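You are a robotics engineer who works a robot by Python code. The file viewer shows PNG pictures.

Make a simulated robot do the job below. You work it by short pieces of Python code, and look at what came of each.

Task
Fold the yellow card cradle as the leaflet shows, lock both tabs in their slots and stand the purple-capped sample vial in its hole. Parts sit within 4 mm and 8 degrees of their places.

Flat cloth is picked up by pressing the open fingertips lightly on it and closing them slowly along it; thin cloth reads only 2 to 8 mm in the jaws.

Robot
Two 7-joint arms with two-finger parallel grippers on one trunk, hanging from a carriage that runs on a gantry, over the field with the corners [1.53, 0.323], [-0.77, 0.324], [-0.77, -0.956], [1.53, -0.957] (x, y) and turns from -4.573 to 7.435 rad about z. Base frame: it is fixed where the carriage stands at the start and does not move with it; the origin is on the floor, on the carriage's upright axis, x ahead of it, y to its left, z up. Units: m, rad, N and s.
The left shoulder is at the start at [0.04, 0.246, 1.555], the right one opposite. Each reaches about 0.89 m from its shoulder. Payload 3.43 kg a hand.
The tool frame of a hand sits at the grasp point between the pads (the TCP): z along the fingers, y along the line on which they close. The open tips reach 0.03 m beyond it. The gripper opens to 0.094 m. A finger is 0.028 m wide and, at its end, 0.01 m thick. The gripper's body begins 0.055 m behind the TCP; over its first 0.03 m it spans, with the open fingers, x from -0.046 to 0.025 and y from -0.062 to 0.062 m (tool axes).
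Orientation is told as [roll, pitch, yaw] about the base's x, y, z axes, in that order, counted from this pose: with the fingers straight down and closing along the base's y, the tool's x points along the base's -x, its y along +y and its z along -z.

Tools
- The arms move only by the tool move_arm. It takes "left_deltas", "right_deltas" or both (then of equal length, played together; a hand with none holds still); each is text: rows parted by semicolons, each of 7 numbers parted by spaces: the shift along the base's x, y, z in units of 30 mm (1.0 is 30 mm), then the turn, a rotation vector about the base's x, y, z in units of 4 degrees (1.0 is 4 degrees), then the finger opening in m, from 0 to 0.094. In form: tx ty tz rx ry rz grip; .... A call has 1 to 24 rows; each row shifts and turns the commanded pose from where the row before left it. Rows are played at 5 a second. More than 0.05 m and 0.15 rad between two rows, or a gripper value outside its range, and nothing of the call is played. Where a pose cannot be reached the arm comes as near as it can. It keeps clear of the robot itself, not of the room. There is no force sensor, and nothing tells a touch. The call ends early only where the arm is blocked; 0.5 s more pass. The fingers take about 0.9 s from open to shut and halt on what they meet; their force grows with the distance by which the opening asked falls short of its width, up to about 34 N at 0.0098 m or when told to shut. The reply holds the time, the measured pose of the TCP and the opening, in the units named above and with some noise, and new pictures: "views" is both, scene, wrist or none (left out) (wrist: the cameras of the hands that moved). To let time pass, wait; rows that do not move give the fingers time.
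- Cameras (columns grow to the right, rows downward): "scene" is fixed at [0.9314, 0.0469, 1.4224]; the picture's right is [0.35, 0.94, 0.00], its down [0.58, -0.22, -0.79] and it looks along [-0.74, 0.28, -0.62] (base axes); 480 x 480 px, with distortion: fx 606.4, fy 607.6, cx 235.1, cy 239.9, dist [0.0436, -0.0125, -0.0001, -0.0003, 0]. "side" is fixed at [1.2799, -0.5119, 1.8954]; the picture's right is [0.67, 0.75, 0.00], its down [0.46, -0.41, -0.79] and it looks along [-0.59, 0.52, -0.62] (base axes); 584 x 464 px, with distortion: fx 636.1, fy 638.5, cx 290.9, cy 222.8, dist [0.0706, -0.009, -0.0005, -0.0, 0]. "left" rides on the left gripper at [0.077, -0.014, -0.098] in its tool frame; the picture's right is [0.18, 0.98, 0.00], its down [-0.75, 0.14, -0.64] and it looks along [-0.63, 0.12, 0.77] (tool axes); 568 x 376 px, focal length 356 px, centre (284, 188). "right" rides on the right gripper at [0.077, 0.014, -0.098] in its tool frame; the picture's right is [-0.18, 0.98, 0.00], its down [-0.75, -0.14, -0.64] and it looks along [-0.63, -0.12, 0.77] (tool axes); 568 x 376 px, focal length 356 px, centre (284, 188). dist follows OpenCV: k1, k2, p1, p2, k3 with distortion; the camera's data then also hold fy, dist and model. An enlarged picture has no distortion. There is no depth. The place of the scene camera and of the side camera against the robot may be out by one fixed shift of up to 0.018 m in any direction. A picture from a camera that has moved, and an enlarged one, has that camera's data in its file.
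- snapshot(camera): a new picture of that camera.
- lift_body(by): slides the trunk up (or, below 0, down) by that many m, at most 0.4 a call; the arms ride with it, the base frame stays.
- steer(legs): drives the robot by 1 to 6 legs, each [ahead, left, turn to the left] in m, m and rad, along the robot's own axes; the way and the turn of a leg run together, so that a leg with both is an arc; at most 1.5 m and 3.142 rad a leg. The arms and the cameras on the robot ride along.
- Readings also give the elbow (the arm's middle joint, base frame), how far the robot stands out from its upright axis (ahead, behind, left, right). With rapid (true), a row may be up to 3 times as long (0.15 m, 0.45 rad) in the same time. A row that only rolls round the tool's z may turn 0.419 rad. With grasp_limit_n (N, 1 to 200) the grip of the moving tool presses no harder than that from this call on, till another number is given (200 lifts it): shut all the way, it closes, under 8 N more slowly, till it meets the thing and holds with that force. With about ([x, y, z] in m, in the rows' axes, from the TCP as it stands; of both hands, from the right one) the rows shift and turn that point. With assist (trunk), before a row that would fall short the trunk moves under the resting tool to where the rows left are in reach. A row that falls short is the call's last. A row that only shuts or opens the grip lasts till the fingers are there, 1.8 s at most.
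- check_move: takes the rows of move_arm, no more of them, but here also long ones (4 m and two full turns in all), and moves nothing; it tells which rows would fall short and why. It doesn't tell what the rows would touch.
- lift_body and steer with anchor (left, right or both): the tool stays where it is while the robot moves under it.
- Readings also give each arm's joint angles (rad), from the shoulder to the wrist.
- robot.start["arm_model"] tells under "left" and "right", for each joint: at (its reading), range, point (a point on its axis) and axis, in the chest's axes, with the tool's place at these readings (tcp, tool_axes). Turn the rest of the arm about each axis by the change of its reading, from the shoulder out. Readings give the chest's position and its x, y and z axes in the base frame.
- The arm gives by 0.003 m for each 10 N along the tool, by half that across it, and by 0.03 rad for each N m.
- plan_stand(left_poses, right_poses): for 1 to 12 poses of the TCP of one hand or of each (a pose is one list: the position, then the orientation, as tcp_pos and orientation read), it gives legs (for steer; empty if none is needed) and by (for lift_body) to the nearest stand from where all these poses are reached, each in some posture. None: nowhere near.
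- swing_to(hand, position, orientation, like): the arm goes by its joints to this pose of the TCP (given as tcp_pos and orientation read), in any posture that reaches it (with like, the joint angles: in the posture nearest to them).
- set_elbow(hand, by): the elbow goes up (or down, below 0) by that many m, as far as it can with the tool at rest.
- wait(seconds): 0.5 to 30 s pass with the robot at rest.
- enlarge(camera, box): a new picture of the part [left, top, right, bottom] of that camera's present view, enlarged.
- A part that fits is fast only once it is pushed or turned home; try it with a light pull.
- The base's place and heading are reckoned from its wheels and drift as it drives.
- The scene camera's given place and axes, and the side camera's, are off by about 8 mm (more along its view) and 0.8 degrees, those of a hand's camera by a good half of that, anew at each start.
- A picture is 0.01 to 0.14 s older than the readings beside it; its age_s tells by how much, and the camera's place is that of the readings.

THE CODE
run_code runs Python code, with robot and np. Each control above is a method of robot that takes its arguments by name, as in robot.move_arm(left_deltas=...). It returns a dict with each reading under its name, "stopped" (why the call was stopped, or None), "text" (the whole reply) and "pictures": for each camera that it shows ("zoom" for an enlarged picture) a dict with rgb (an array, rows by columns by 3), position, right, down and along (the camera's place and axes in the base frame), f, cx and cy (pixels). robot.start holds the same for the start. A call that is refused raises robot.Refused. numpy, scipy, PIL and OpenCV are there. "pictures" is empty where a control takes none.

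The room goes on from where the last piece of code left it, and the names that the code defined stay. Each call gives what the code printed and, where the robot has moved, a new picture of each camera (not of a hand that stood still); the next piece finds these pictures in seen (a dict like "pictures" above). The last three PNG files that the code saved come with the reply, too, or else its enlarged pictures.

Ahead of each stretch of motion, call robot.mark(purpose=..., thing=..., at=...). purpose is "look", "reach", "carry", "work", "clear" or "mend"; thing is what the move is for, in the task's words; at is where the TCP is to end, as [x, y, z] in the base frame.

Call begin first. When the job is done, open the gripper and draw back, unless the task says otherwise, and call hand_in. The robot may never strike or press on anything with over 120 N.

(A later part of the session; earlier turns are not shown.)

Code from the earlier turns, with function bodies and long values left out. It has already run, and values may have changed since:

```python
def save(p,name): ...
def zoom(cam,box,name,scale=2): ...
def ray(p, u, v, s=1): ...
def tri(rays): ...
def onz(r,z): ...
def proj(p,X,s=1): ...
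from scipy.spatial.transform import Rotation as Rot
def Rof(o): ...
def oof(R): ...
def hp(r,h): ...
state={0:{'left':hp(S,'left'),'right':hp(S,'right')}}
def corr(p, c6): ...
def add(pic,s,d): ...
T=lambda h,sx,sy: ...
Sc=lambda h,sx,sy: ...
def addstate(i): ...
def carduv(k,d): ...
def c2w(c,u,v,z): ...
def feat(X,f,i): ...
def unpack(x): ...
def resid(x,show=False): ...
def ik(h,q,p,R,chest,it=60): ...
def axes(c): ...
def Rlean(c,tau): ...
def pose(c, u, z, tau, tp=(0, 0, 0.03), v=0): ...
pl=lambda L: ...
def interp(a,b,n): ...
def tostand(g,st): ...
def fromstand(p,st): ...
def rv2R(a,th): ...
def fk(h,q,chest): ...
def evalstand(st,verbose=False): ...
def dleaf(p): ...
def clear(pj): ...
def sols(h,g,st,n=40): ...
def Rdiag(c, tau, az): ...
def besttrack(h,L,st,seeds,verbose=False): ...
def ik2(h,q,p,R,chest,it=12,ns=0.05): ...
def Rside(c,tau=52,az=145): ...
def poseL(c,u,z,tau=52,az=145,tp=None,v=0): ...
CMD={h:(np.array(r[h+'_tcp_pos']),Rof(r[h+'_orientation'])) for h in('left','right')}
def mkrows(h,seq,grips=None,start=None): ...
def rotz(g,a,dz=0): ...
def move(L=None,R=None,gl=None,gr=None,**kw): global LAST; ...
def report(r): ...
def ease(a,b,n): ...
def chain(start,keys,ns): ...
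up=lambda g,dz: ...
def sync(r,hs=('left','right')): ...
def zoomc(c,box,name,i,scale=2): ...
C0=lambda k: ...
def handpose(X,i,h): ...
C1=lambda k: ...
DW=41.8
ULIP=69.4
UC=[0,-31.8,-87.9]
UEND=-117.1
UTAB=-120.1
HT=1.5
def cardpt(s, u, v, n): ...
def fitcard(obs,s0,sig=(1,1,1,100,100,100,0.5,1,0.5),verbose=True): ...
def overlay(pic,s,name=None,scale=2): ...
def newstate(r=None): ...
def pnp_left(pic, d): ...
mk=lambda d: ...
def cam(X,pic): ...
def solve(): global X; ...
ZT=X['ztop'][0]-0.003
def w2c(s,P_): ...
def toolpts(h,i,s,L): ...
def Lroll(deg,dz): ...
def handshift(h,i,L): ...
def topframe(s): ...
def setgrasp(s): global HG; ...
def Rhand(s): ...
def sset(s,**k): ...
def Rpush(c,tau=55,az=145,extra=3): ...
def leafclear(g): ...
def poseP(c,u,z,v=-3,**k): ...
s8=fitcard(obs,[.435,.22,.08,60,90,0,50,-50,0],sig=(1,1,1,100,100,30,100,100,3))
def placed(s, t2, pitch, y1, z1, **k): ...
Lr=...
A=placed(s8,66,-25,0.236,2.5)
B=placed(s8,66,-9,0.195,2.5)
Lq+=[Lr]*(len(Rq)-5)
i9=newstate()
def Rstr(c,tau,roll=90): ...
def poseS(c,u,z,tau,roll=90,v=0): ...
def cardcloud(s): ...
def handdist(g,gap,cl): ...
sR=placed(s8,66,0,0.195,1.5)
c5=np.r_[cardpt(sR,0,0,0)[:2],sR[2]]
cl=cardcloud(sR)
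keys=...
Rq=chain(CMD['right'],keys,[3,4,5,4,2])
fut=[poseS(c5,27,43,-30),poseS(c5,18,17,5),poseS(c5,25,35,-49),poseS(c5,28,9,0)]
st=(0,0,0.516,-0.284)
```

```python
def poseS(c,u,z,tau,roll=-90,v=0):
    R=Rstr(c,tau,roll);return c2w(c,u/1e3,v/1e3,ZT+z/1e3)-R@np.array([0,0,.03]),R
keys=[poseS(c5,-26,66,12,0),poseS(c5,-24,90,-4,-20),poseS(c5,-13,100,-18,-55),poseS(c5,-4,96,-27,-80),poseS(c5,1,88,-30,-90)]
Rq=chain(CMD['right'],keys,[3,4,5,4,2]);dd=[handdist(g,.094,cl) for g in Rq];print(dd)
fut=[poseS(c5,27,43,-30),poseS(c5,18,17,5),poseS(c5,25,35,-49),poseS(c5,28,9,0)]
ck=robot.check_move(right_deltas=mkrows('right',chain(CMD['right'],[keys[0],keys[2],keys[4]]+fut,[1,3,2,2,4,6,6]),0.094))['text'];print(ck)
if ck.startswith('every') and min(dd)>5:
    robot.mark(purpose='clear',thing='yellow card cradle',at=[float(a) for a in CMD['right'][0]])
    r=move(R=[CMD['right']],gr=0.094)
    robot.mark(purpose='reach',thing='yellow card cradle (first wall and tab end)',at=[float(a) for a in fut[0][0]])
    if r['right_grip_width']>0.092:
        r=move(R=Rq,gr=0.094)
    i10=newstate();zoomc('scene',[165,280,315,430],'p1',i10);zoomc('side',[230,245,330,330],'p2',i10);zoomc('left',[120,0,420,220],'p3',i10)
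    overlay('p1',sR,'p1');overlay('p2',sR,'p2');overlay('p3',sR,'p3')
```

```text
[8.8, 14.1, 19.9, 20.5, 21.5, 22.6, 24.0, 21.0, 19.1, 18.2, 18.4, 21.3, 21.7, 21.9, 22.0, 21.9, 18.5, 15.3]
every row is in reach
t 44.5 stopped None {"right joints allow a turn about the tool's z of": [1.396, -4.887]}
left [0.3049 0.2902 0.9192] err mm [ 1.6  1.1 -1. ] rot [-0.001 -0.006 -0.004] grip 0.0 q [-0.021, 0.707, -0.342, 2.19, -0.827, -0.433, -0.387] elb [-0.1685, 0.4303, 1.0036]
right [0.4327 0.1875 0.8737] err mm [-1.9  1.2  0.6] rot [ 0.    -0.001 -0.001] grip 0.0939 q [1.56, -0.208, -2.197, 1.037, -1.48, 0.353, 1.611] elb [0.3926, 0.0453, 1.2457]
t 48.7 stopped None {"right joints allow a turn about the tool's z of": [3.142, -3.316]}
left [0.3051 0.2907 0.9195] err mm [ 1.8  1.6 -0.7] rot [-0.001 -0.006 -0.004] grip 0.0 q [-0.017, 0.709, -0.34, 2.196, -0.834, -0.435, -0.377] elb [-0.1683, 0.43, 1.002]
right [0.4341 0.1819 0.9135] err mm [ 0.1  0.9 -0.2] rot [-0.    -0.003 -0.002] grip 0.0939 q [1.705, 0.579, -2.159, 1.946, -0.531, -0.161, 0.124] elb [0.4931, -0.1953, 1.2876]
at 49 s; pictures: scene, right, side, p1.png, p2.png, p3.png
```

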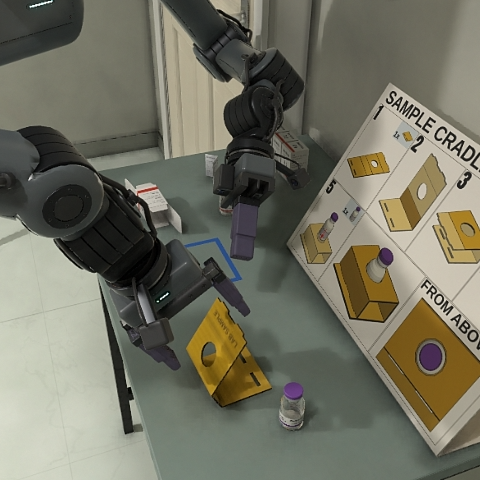

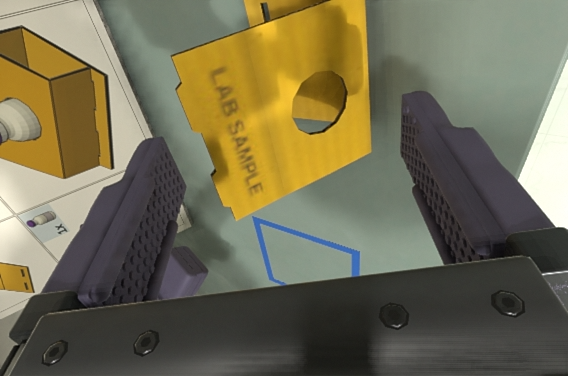

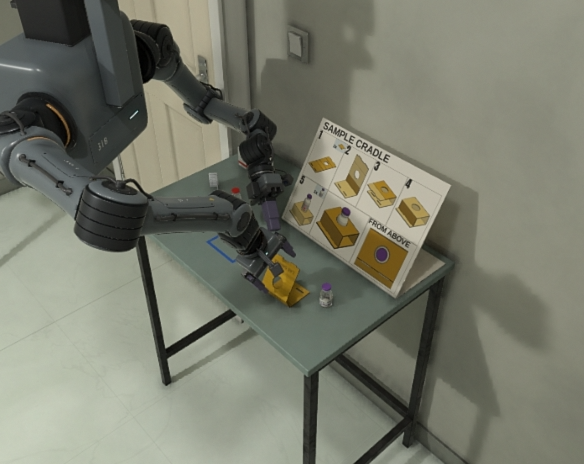

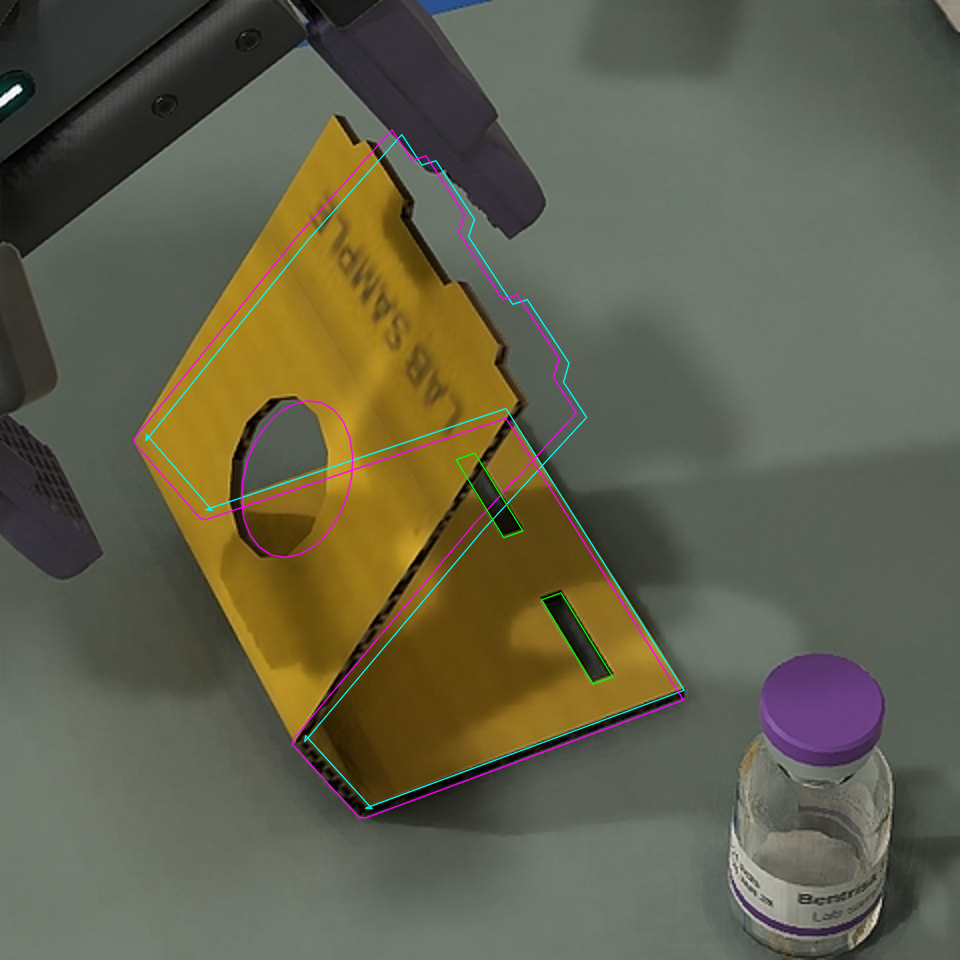

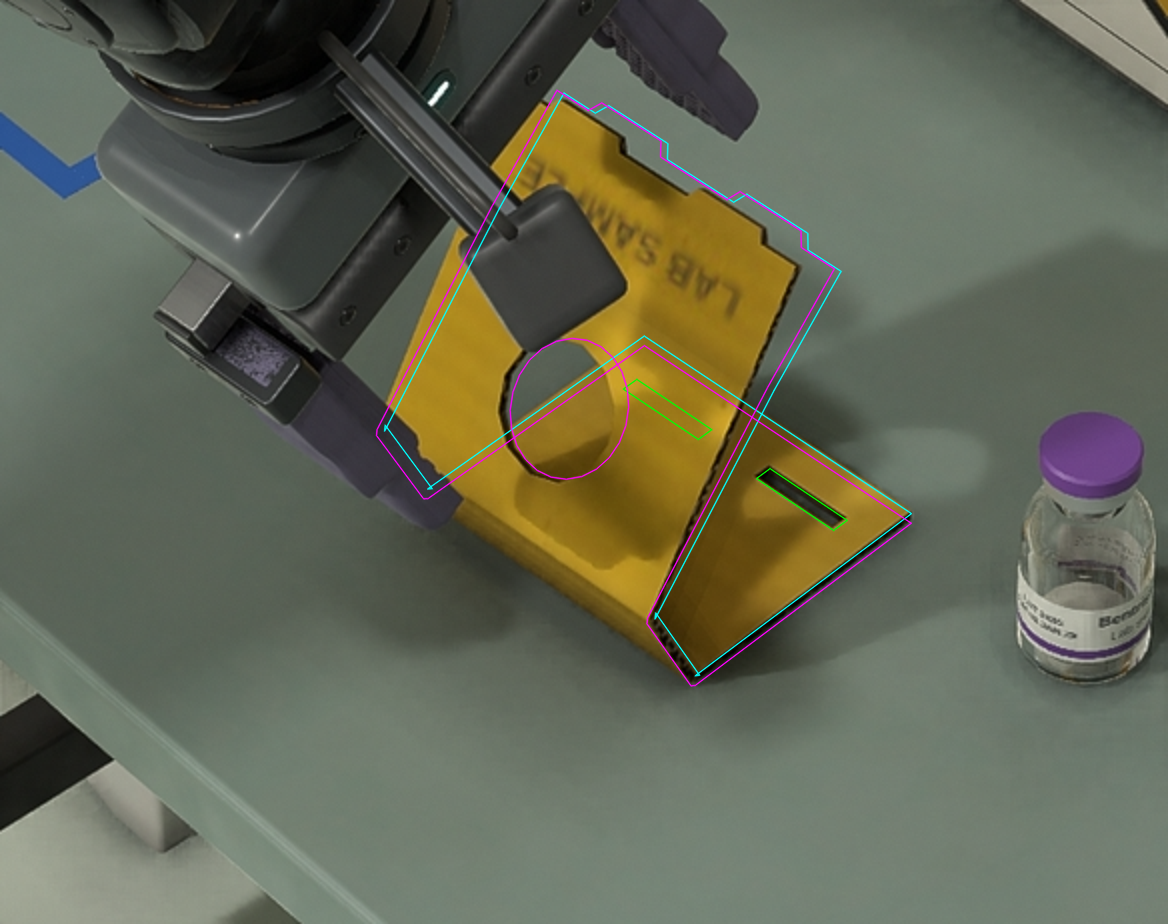

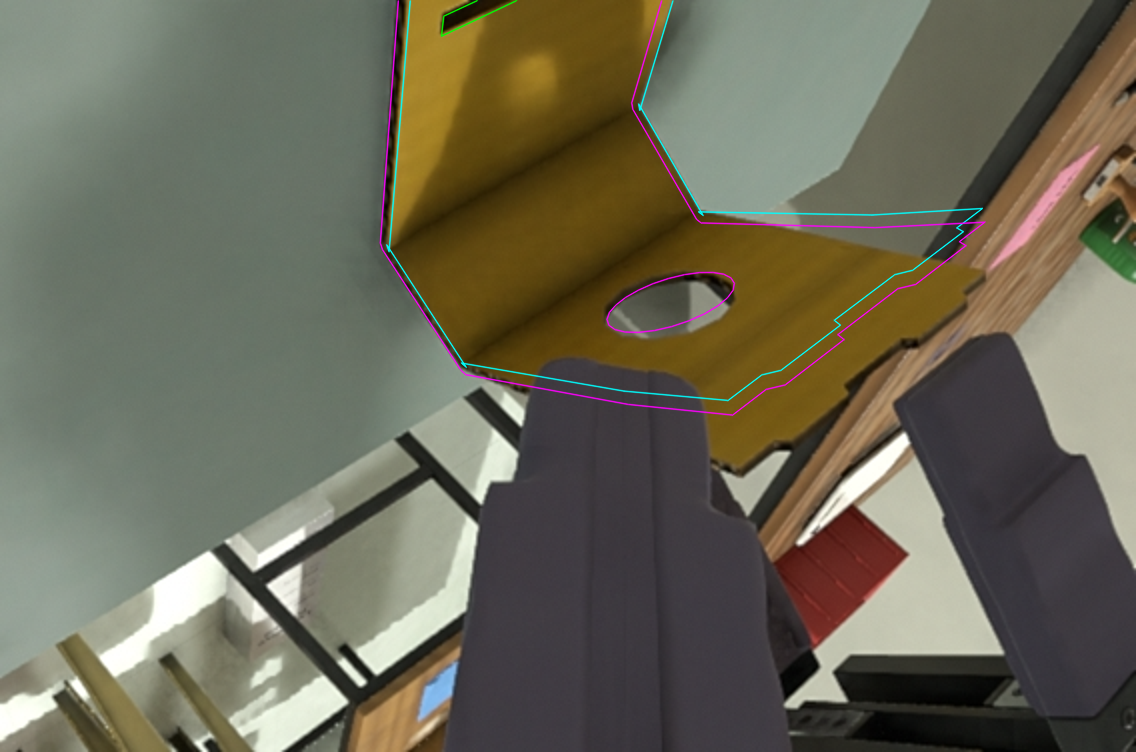

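```python
zoomc('right',[130,0,450,240],'p4',i10)
obs=[('p1',(ULIP,DW,1),(685,688)),('p1',(57.9,9.1,1),(561,592)),('p1',(53.5,32.9,1),(593,685)),('p1',(0,DW,0),(366,812)),('p1',(UC[1],DW,0),(301,742)),('p1',(UEND,DW,-1),(518,401)),('p1',(UEND,-DW,-1),(333,116)),('p1',(-60,0,-1),(280,477)),('p1',(UC[1],-DW,-1),(135,441)),
('p2',(ULIP,DW,1),(912,513)),('p2',(53.5,32.9,1),(835,529)),('p2',(0,DW,0),(695,680)),('p2',(UC[1],DW,0),(653,618)),('p2',(UEND,DW,-1),(795,265)),('p2',(UTAB,11.9,-1),(699,188)),('p2',(UTAB,-11.9,-1),(619,138))]
s10=fitcard(obs,sset(sR,t2=60,t3=1,dz=0,pitch=0),sig=(1,1,1,100,100,5,0.5,0.5,0.5));overlay('p4',s10);overlay('p1',s10)
```

```text
card [ 0.4331  0.1952  0.0713 65.2477 57.1296 -0.6842 -0.0295 -0.0741 -0.1795] 
  +- [0.0005 0.0004 0.005  0.9286 1.6689 3.3542 0.4459 0.3861 0.3054]
  res [[0, 1], [0, 0], [1, -2], [1, 1], [0, -1], [-1, -1], [1, -2], [0, -1], [0, 2], [0, 0], [-1, 1], [1, 0], [0, 1], [1, 1], [0, 0], [0, -1]]
at 49 s; pictures: p4.png, p4o.png, p1o.png
```

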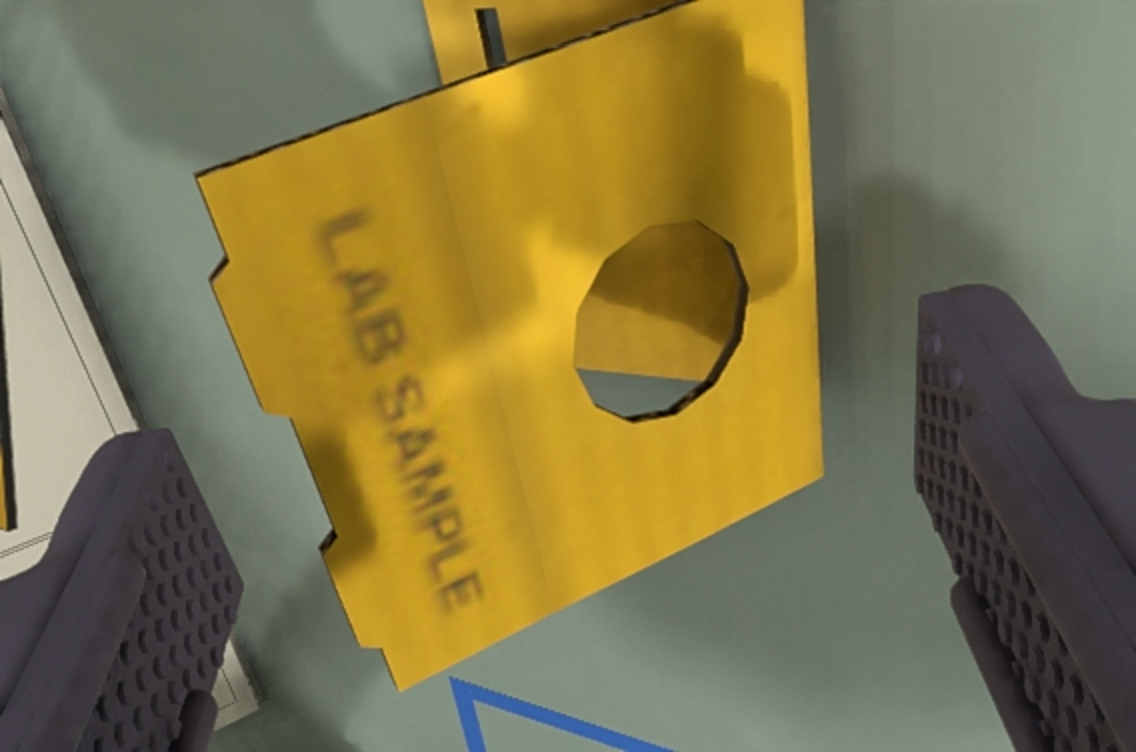

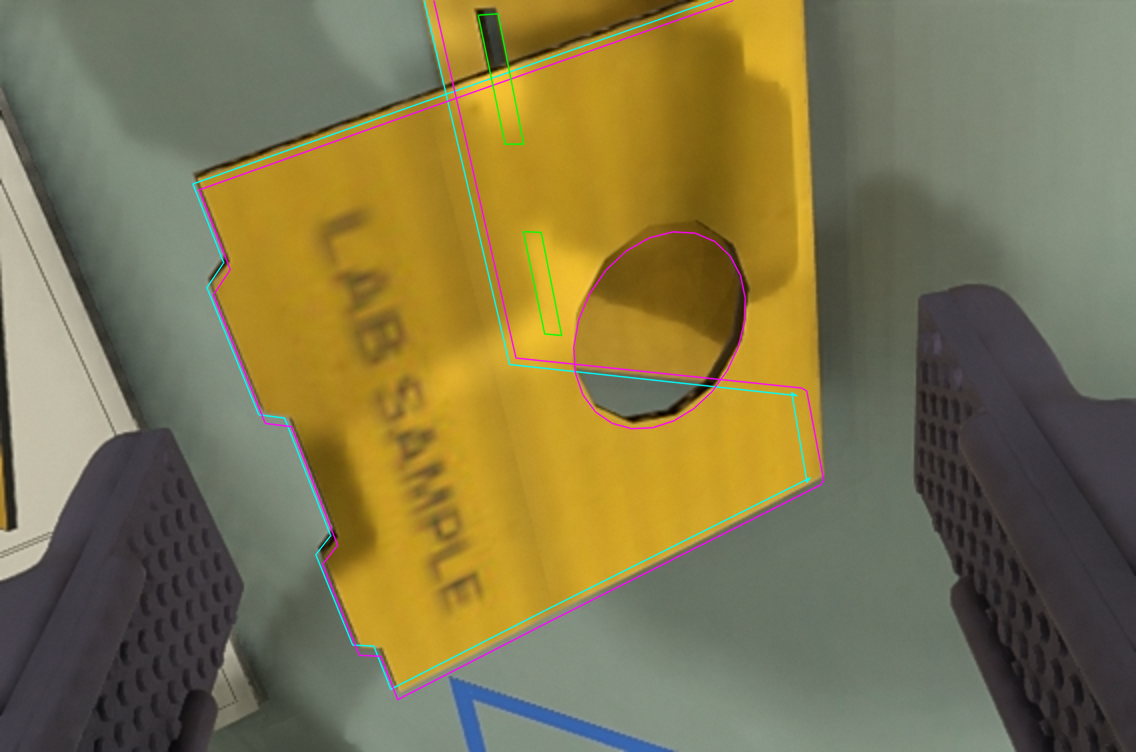

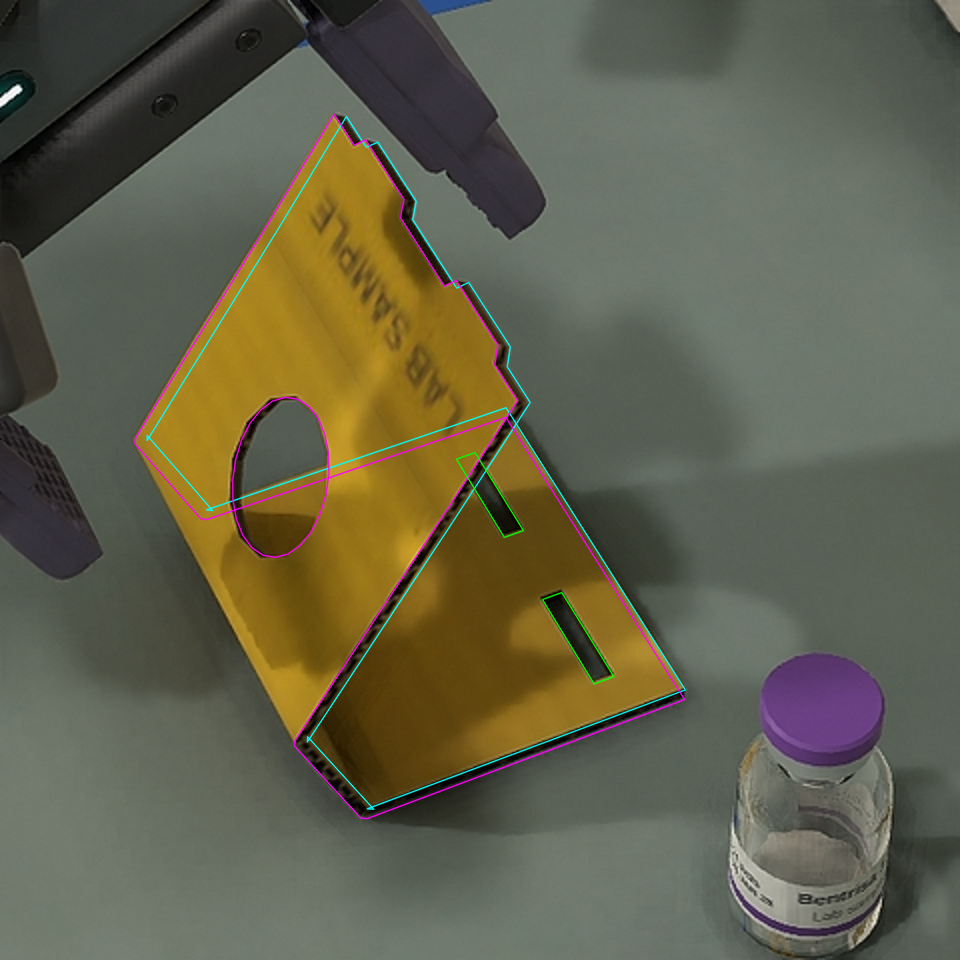

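```python
from scipy.optimize import brentq
s10=sset(s10,t3=0,dz=0,pitch=0,roll=0);c6=s10[:3].copy()
uz=lambda s,u,n:w2c(c6,cardpt(s,u,0,n))[[0,2]]
TD=7.
def squeeze(s,o):
    # hand for card shape s with the tab o mm up the far pad; returns centre of the tips, phi, gap
    Cw=uz(s,UC[1]+TD,-1);K2=uz(s,UC[1],0);Tb=uz(s,UTAB,0)
    def f(ph):
        a=np.array([np.cos(ph),np.sin(ph)]);b=np.array([-np.sin(ph),np.cos(ph)])
        tip=Cw if ph>=np.radians(90-s[3]) else K2-HT*a-TD*b
        return tip,a,b
    ph=brentq(lambda p:(Tb-f(p)[0])@f(p)[2]-o,-1.2,1.2);tip,a,b=f(ph)
    gap=max((uz(s,UTAB,n)-tip)@a for n in(-1,1))
    return tip+a*gap/2,np.degrees(ph),gap
o=brentq(lambda o:squeeze(s10,o)[2]-88,5,60);print('overlap',o)
for t3 in(0,15,30,45,60,75,90,105,120): print(t3,squeeze(sset(s10,t3=t3,t2=57+min(t3,30)/6),o))
off=state[i10]['right'][0]-CMD['right'][0];print(off)
print(handshift('right',i10,[('p1',Sc('right',1,-2),(248,41)),('p1',Sc('right',1,-1),(164,104)),('p2',Sc('right',1,-1),(533,75)),('p2',Sc('right',1,1),(402,245)),('p2',Sc('right',1,2),(348,315))]))
ctr,ph,gap=squeeze(s10,o);G0=poseS(c6,ctr[0],ctr[1],-ph)
back=lambda g,d:(g[0]-g[1][:,2]*d,g[1])
App=chain(CMD['right'],[back(G0,0.044),back(G0,0.004),G0],[2,4,1]);cl=cardcloud(s10)
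print([handdist(g,.094,cl) for g in App])
```

```text
overlap 32.80972854255936
0 (array([21.8114, 51.8615]), np.float64(40.30931180837047), np.float64(88.01165994761928))
15 (array([24.6391, 46.552 ]), np.float64(32.4761396688822), np.float64(86.25960869238199))
30 (array([26.0476, 40.4966]), np.float64(24.33380239300022), np.float64(83.06881239828813))
45 (array([25.2925, 35.7906]), np.float64(18.324108010134402), np.float64(79.70190858796182))
60 (array([23.3358, 31.1117]), np.float64(12.154722765629572), np.float64(74.966294512087))
75 (array([20.1951, 26.7694]), np.float64(5.84007738677748), np.float64(68.93688656629072))
90 (array([15.9616, 23.0618]), np.float64(-0.6188465239839374), np.float64(61.706898359990674))
105 (array([10.7934, 20.2588]), np.float64(-7.241570711774769), np.float64(53.38238477914307))
120 (array([ 4.899 , 18.5901]), np.float64(-14.088967694547332), np.float64(44.07058305055496))
[ 0.0001  0.0009 -0.0002]
seen minus read, mm [-1.184  -0.0231  0.779 ] rms 0.6956407311062399
[-0.0012 -0.      0.0008]
[7.3, 10.2, 2.1, 1.9, 1.9, 1.9, 1.9]
at 49 s; pictures: none, as the robot has not moved
```

```python
def SQ(t3,t2=None):
    ctr,ph,gap=squeeze(sset(s10,t3=t3,t2=57+min(t3,30)/6 if t2 is None else t2),o);g=poseS(c6,ctr[0],ctr[1],-ph);return (g[0]+[0.001,-0.0005,-0.0005],g[1]),gap/1e3
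G0=SQ(0)[0];App=chain(CMD['right'],[back(G0,0.044),back(G0,0.004),G0],[2,4,1])
robot.mark(purpose='reach',thing='yellow card cradle (first wall and tab end)',at=[float(a) for a in G0[0]])
r=move(R=App,gr=0.094)
Rq=[G0,G0,SQ(10)[0],SQ(22)[0],SQ(38)[0],SQ(51)[0]];gg=[0.0875,0.0875,0.0842,0.0842,0.081,0.0775]
robot.mark(purpose='work',thing='yellow card cradle (third fold)',at=[float(a) for a in SQ(120)[0][0]])
if r['stopped'] is None and np.linalg.norm(np.array(r['right_tcp_pos'])-G0[0])<0.003:
    r=move(R=Rq,gr=gg)
i11=newstate();zoomc('scene',[165,280,315,430],'q1',i11);zoomc('right',[110,30,470,290],'q2',i11);zoomc('left',[120,0,420,220],'q3',i11)
sp=sset(s10,t3=51,t2=62);overlay('q1',sp,'q1');overlay('q2',sp,'q2');overlay('q3',sp,'q3')
```

```text
t 50.5 stopped None {"right joints allow a turn about the tool's z of": [3.491, -3.142]}
left [0.3052 0.2903 0.9191] err mm [ 1.9  1.2 -1.1] rot [-0.002 -0.008 -0.003] grip 0.0 q [-0.016, 0.709, -0.342, 2.194, -0.834, -0.433, -0.377] elb [-0.1683, 0.43, 1.002]
right [0.4315 0.1976 0.873 ] err mm [-2.4  0.5 -0.9] rot [-0.004 -0.001  0.001] grip 0.0939 q [1.529, 0.623, -2.164, 1.873, -0.267, -0.201, -0.084] elb [0.4943, -0.2069, 1.2357]
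t 53.0 stopped None {"right joints allow a turn about the tool's z of": [3.142, -3.491]}
left [0.3051 0.2904 0.9192] err mm [ 1.8  1.3 -1. ] rot [-0.002 -0.008 -0.003] grip 0.0 q [-0.021, 0.705, -0.342, 2.189, -0.829, -0.433, -0.387] elb [-0.1689, 0.4315, 1.0016]
right [0.4335 0.213  0.8624] err mm [0.6 1.9 0.5] rot [-0.002 -0.006  0.   ] grip 0.0792 q [1.637, 0.295, -2.161, 1.676, -0.73, -0.061, 0.225] elb [0.4832, -0.0932, 1.2732]
at 53 s; pictures: scene, right, side, q1.png, q2.png, q3.png
```

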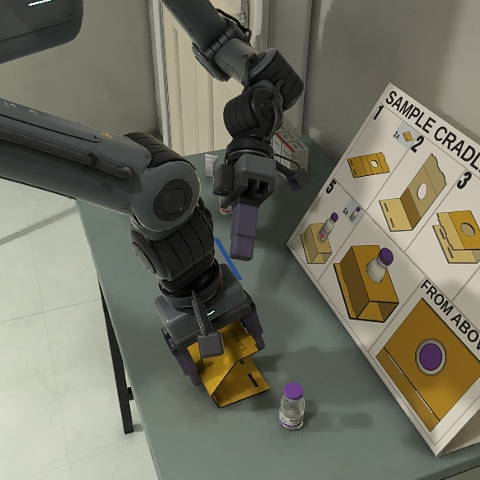

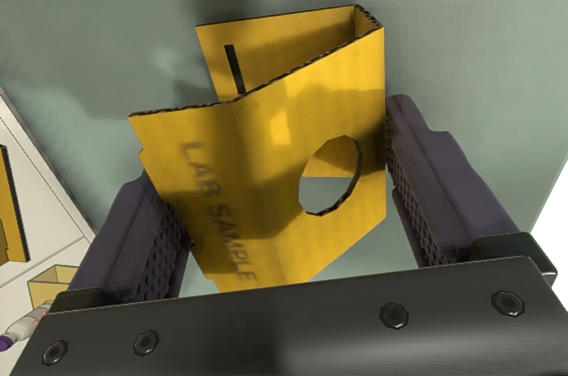

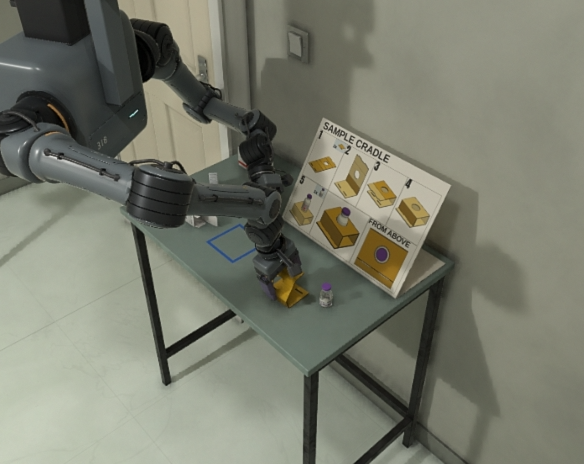

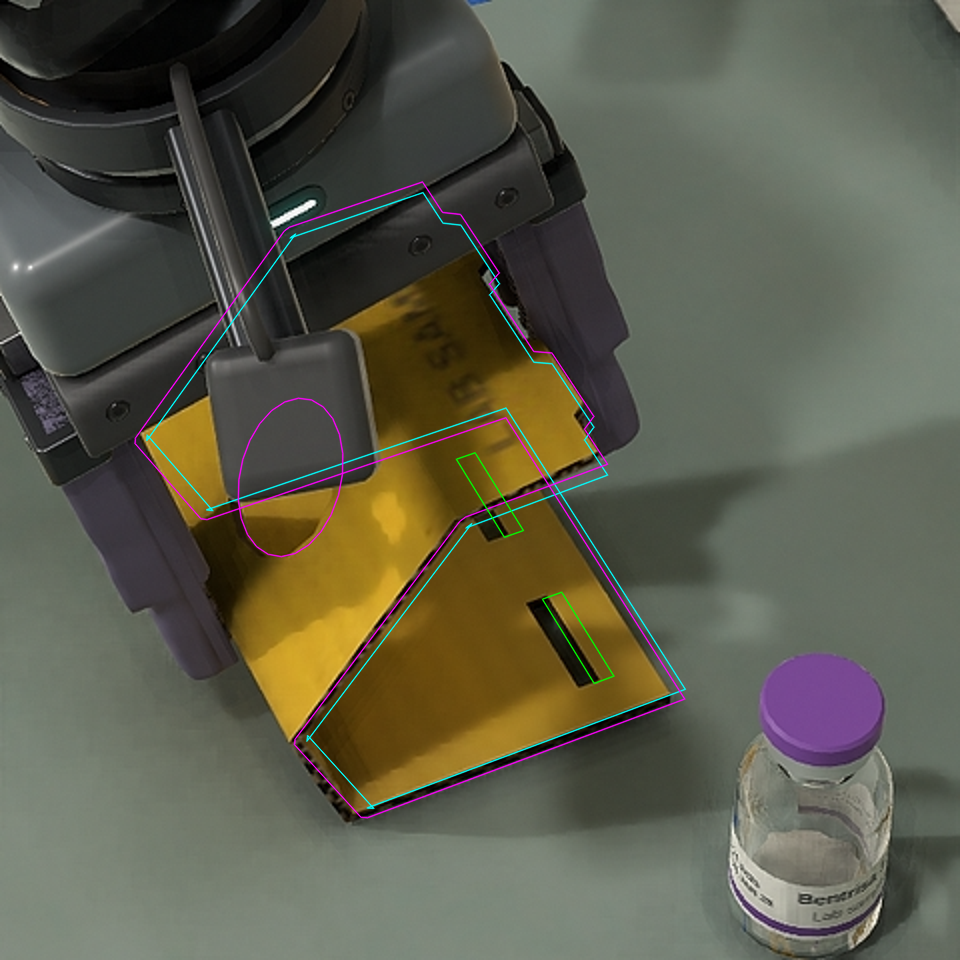

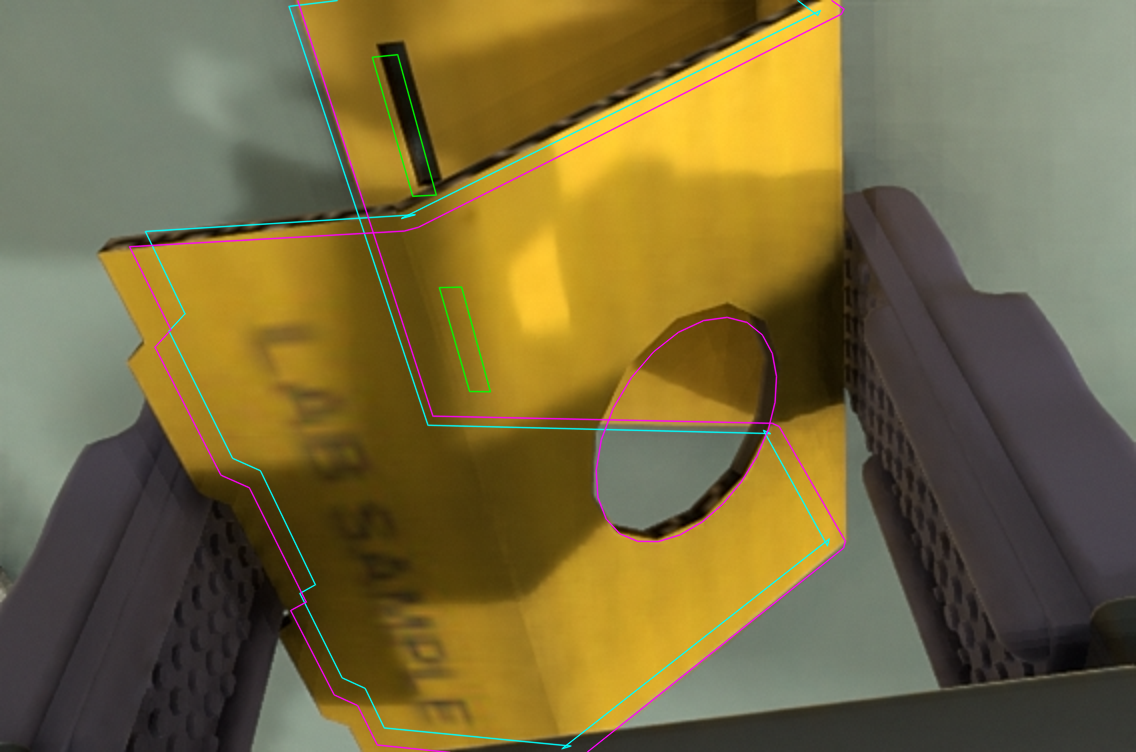

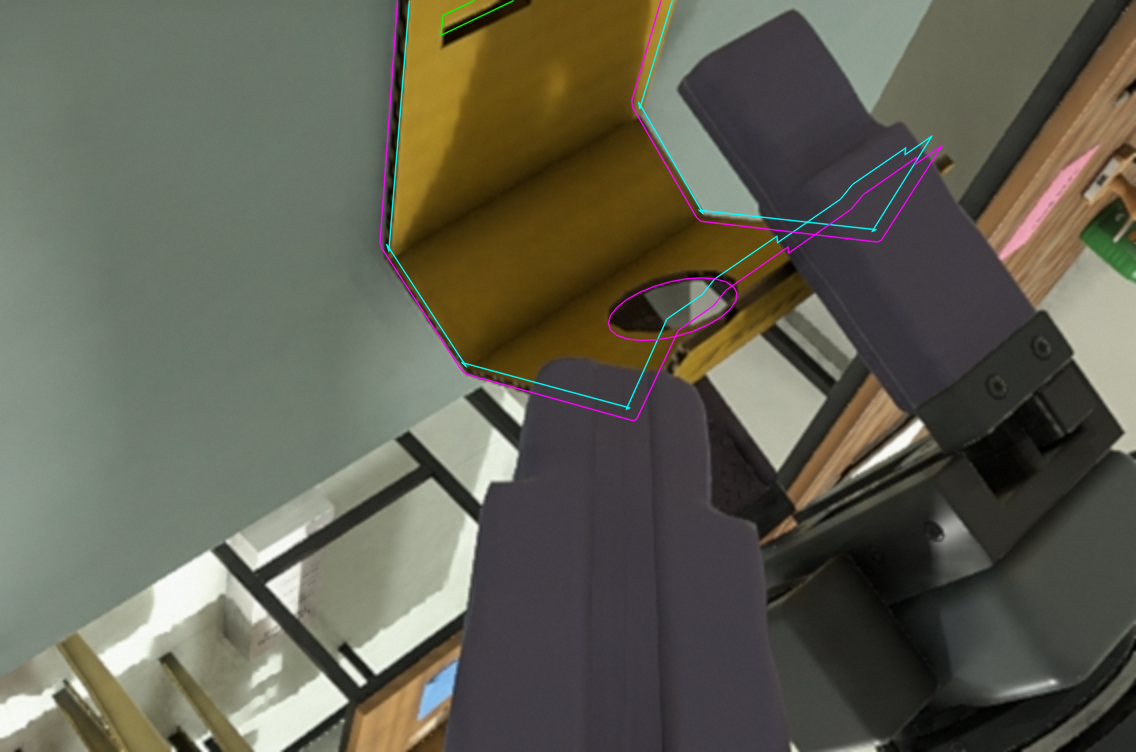

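```python
gg=list(np.linspace(0.0742,0.0428,10))
t3s=[brentq(lambda t:SQ(t)[1]-(g+0.0013),10,140) for g in gg];print(np.round(t3s))
Rq=[SQ(t)[0] for t in t3s]
ck=robot.check_move(right_deltas=mkrows('right',Rq,gg))['text'];print(ck)
r=move(R=Rq,gr=gg)
i12=newstate();zoomc('scene',[165,280,315,430],'r1',i12);zoomc('right',[110,0,470,290],'r2',i12);zoomc('side',[230,245,330,330],'r3',i12)
sp=sset(s10,t3=120,t2=62);overlay('r1',sp,'r1');overlay('r2',sp,'r2');overlay('r3',sp,'r3')
```

```text
[ 58.  68.  76.  83.  90.  97. 103. 109. 115. 120.]
every row is in reach
t 55.5 stopped None {"right joints allow a turn about the tool's z of": [2.967, -3.316]}
left [0.3053 0.2903 0.9192] err mm [ 2.   1.2 -1. ] rot [-0.002 -0.008 -0.003] grip 0.0 q [-0.021, 0.705, -0.342, 2.189, -0.829, -0.433, -0.387] elb [-0.1689, 0.4315, 1.0016]
right [0.4335 0.2072 0.8476] err mm [0.3 0.3 0.7] rot [-0.001  0.004 -0.003] grip 0.0433 q [1.609, -0.129, -2.26, 1.208, -1.169, 0.33, 0.209] elb [0.413, 0.0259, 1.2608]
at 55 s; pictures: scene, right, side, r1.png, r2.png, r3.png
```

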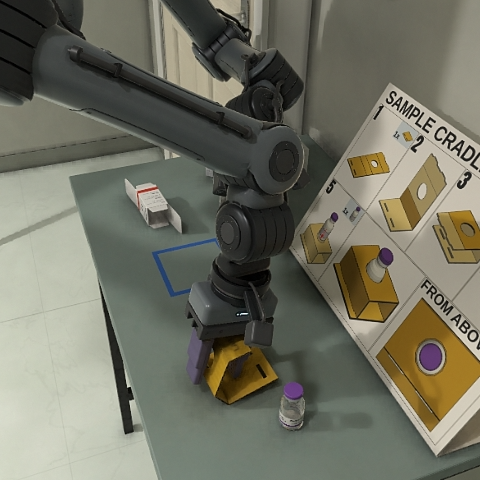

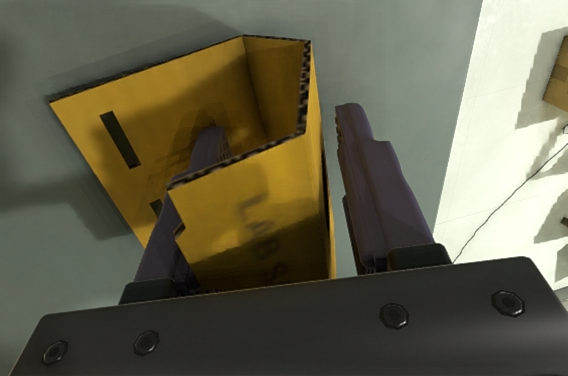

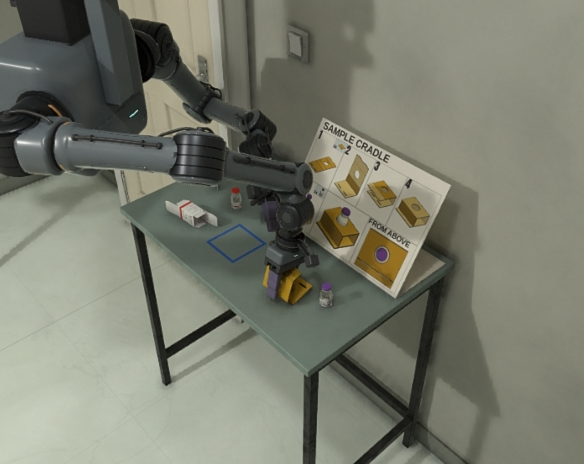

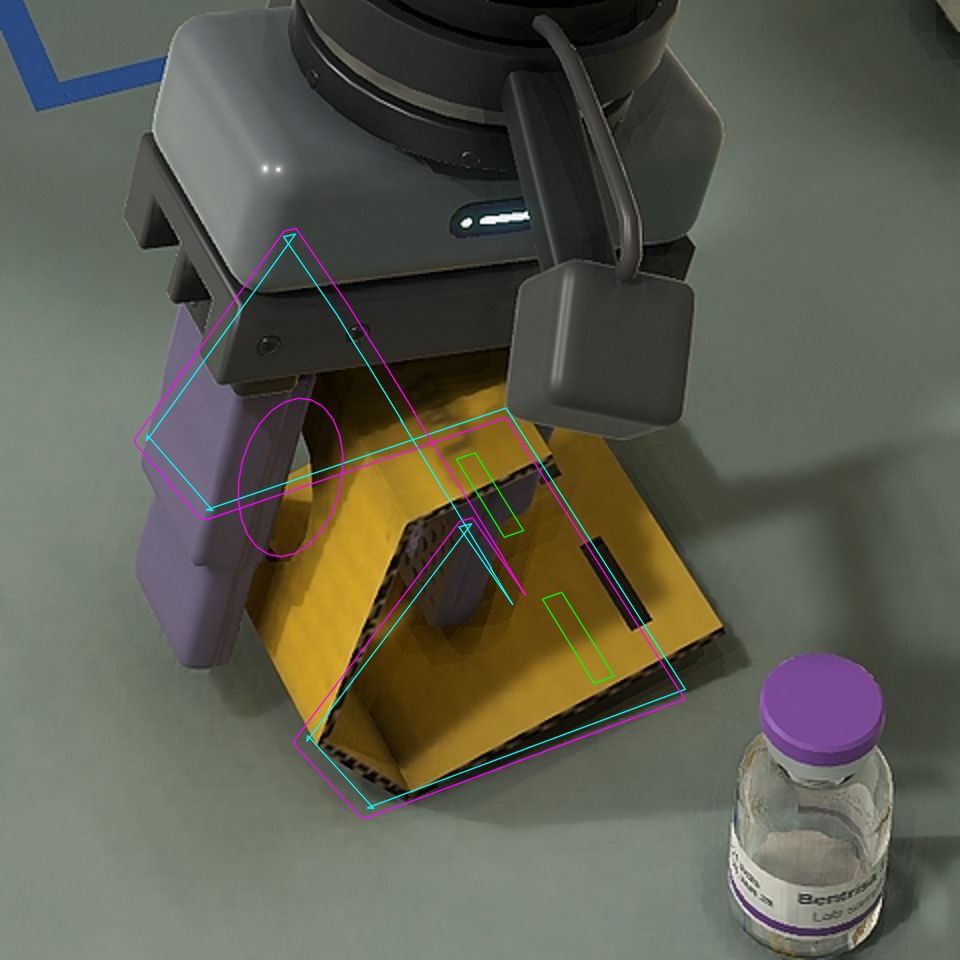

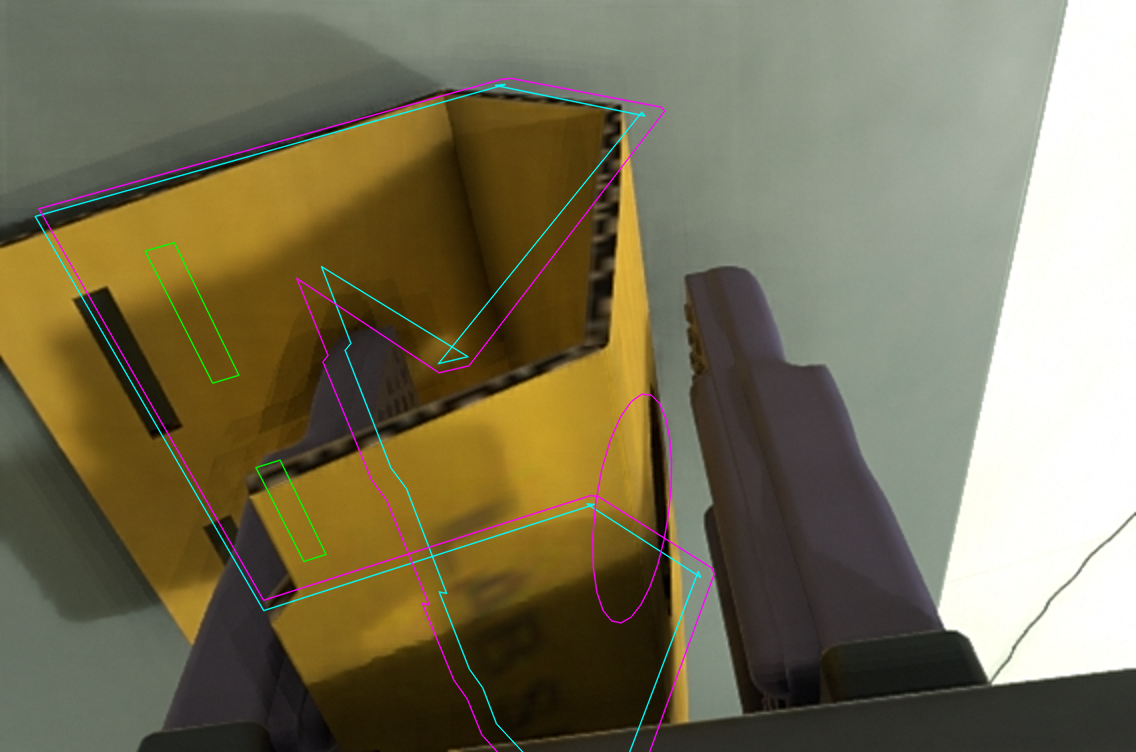

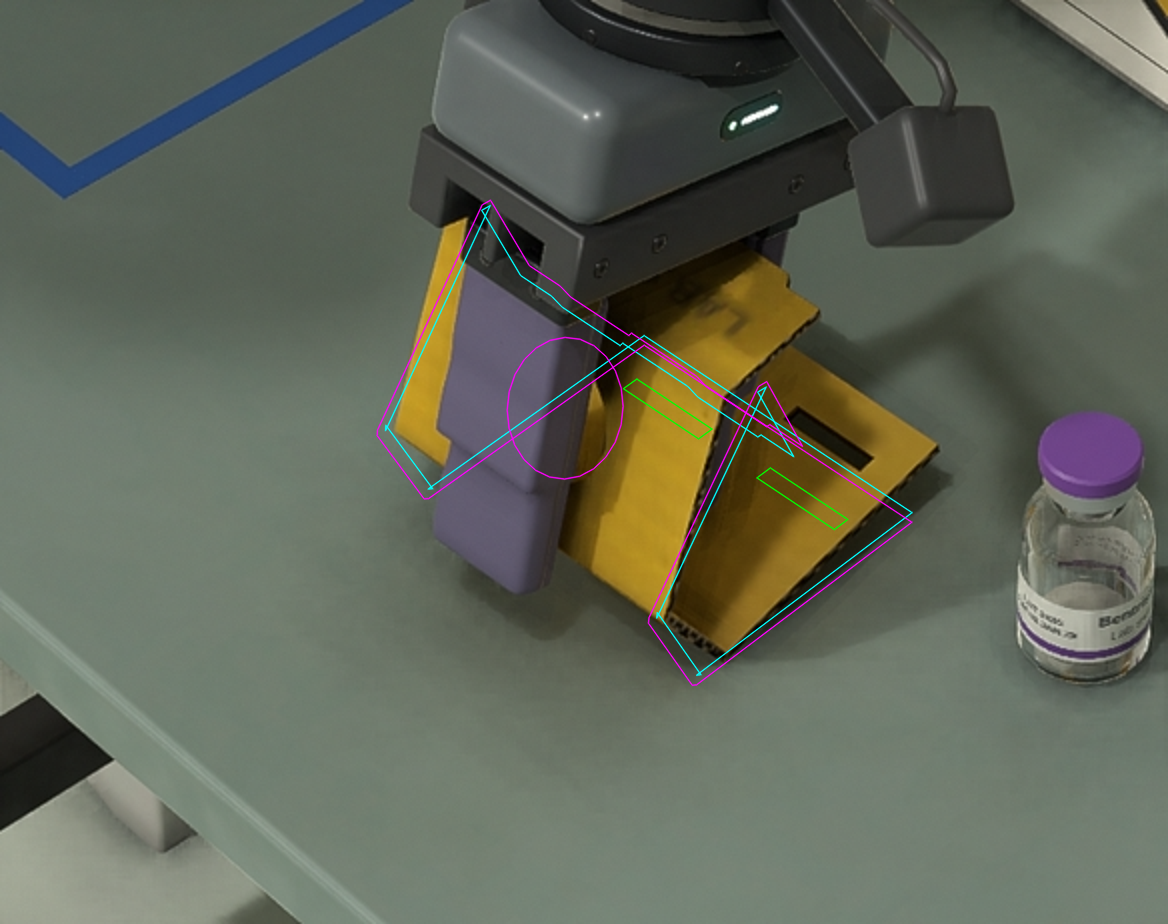

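```python
obs=[('r1',(ULIP,DW,1),(724,627)),('r1',(57.9,9.1,1),(600,536)),('r1',(53.5,32.9,1),(632,630)),('r1',(0,DW,0),(409,796)),('r1',(UC[1],DW,0),(323,745)),('r1',(UC[2],DW,0),(411,527)),('r1',(UEND,DW,-1),(553,456)),
('r3',(ULIP,DW,1),(938,445)),('r3',(53.5,32.9,1),(862,471)),('r3',(0,DW,0),(722,656)),('r3',(UC[1],DW,0),(667,615)),('r3',(UC[2],DW,-1),(722,393)),('r3',(UEND,DW,-1),(820,311)),
('r2',(0,DW,1),(447,96)),('r2',(UC[1],DW,0),(612,106)),('r2',(UC[2],DW,-1),(607,346)),('r2',(UEND,DW,-1),(252,494)),('r2',(57.9,32.9,1),(73,299)),('r2',(53.5,9.1,1),(182,427))]
s12=fitcard(obs,[.433,.205,.07,65,57,60,12,-12,0],sig=(1,1,1,100,100,100,100,100,1));overlay('r2',s12);overlay('r1',s12)
print('profile',[np.round(w2c(c6,cardpt(s12,u,0,0)),1).tolist() for u in(ULIP,0,UC[1],UC[2],UTAB)])
gp=state[i12]['right'][2]
print('fingers',np.round(toolpts('right',i12,c6,[(0,sg*gp/2,z) for sg in(1,-1) for z in(.03,-.055)]),1).tolist())
```

```text
card [  0.4328   0.2036   0.0578  68.1458  54.982   62.3805  17.0901 -13.9671  -0.3176] 
  +- [0.0005 0.0004 0.012  1.9893 1.5629 1.9665 1.229  1.2638 0.4281]
  res [[-1, -1], [0, 1], [0, 1], [3, 0], [-1, -2], [0, -2], [1, -1], [0, 0], [-1, 1], [5, 1], [0, 3], [1, 5], [2, -1], [-2, 3], [1, 6], [7, 0], [-3, 0], [4, 1], [1, 0]]
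profile [[77.4, 1.3, 18.5], [10.1, 0.3, 1.8], [-8.5, 0.2, 27.6], [9.9, 0.7, 80.6], [41.7, 1.2, 85.3]]
fingers [[-16.4, 1.1, 24.1], [4.3, 1.5, 106.5], [25.6, 1.1, 13.5], [46.3, 1.5, 96.0]]
at 55 s; pictures: r2o.png, r1o.png
```

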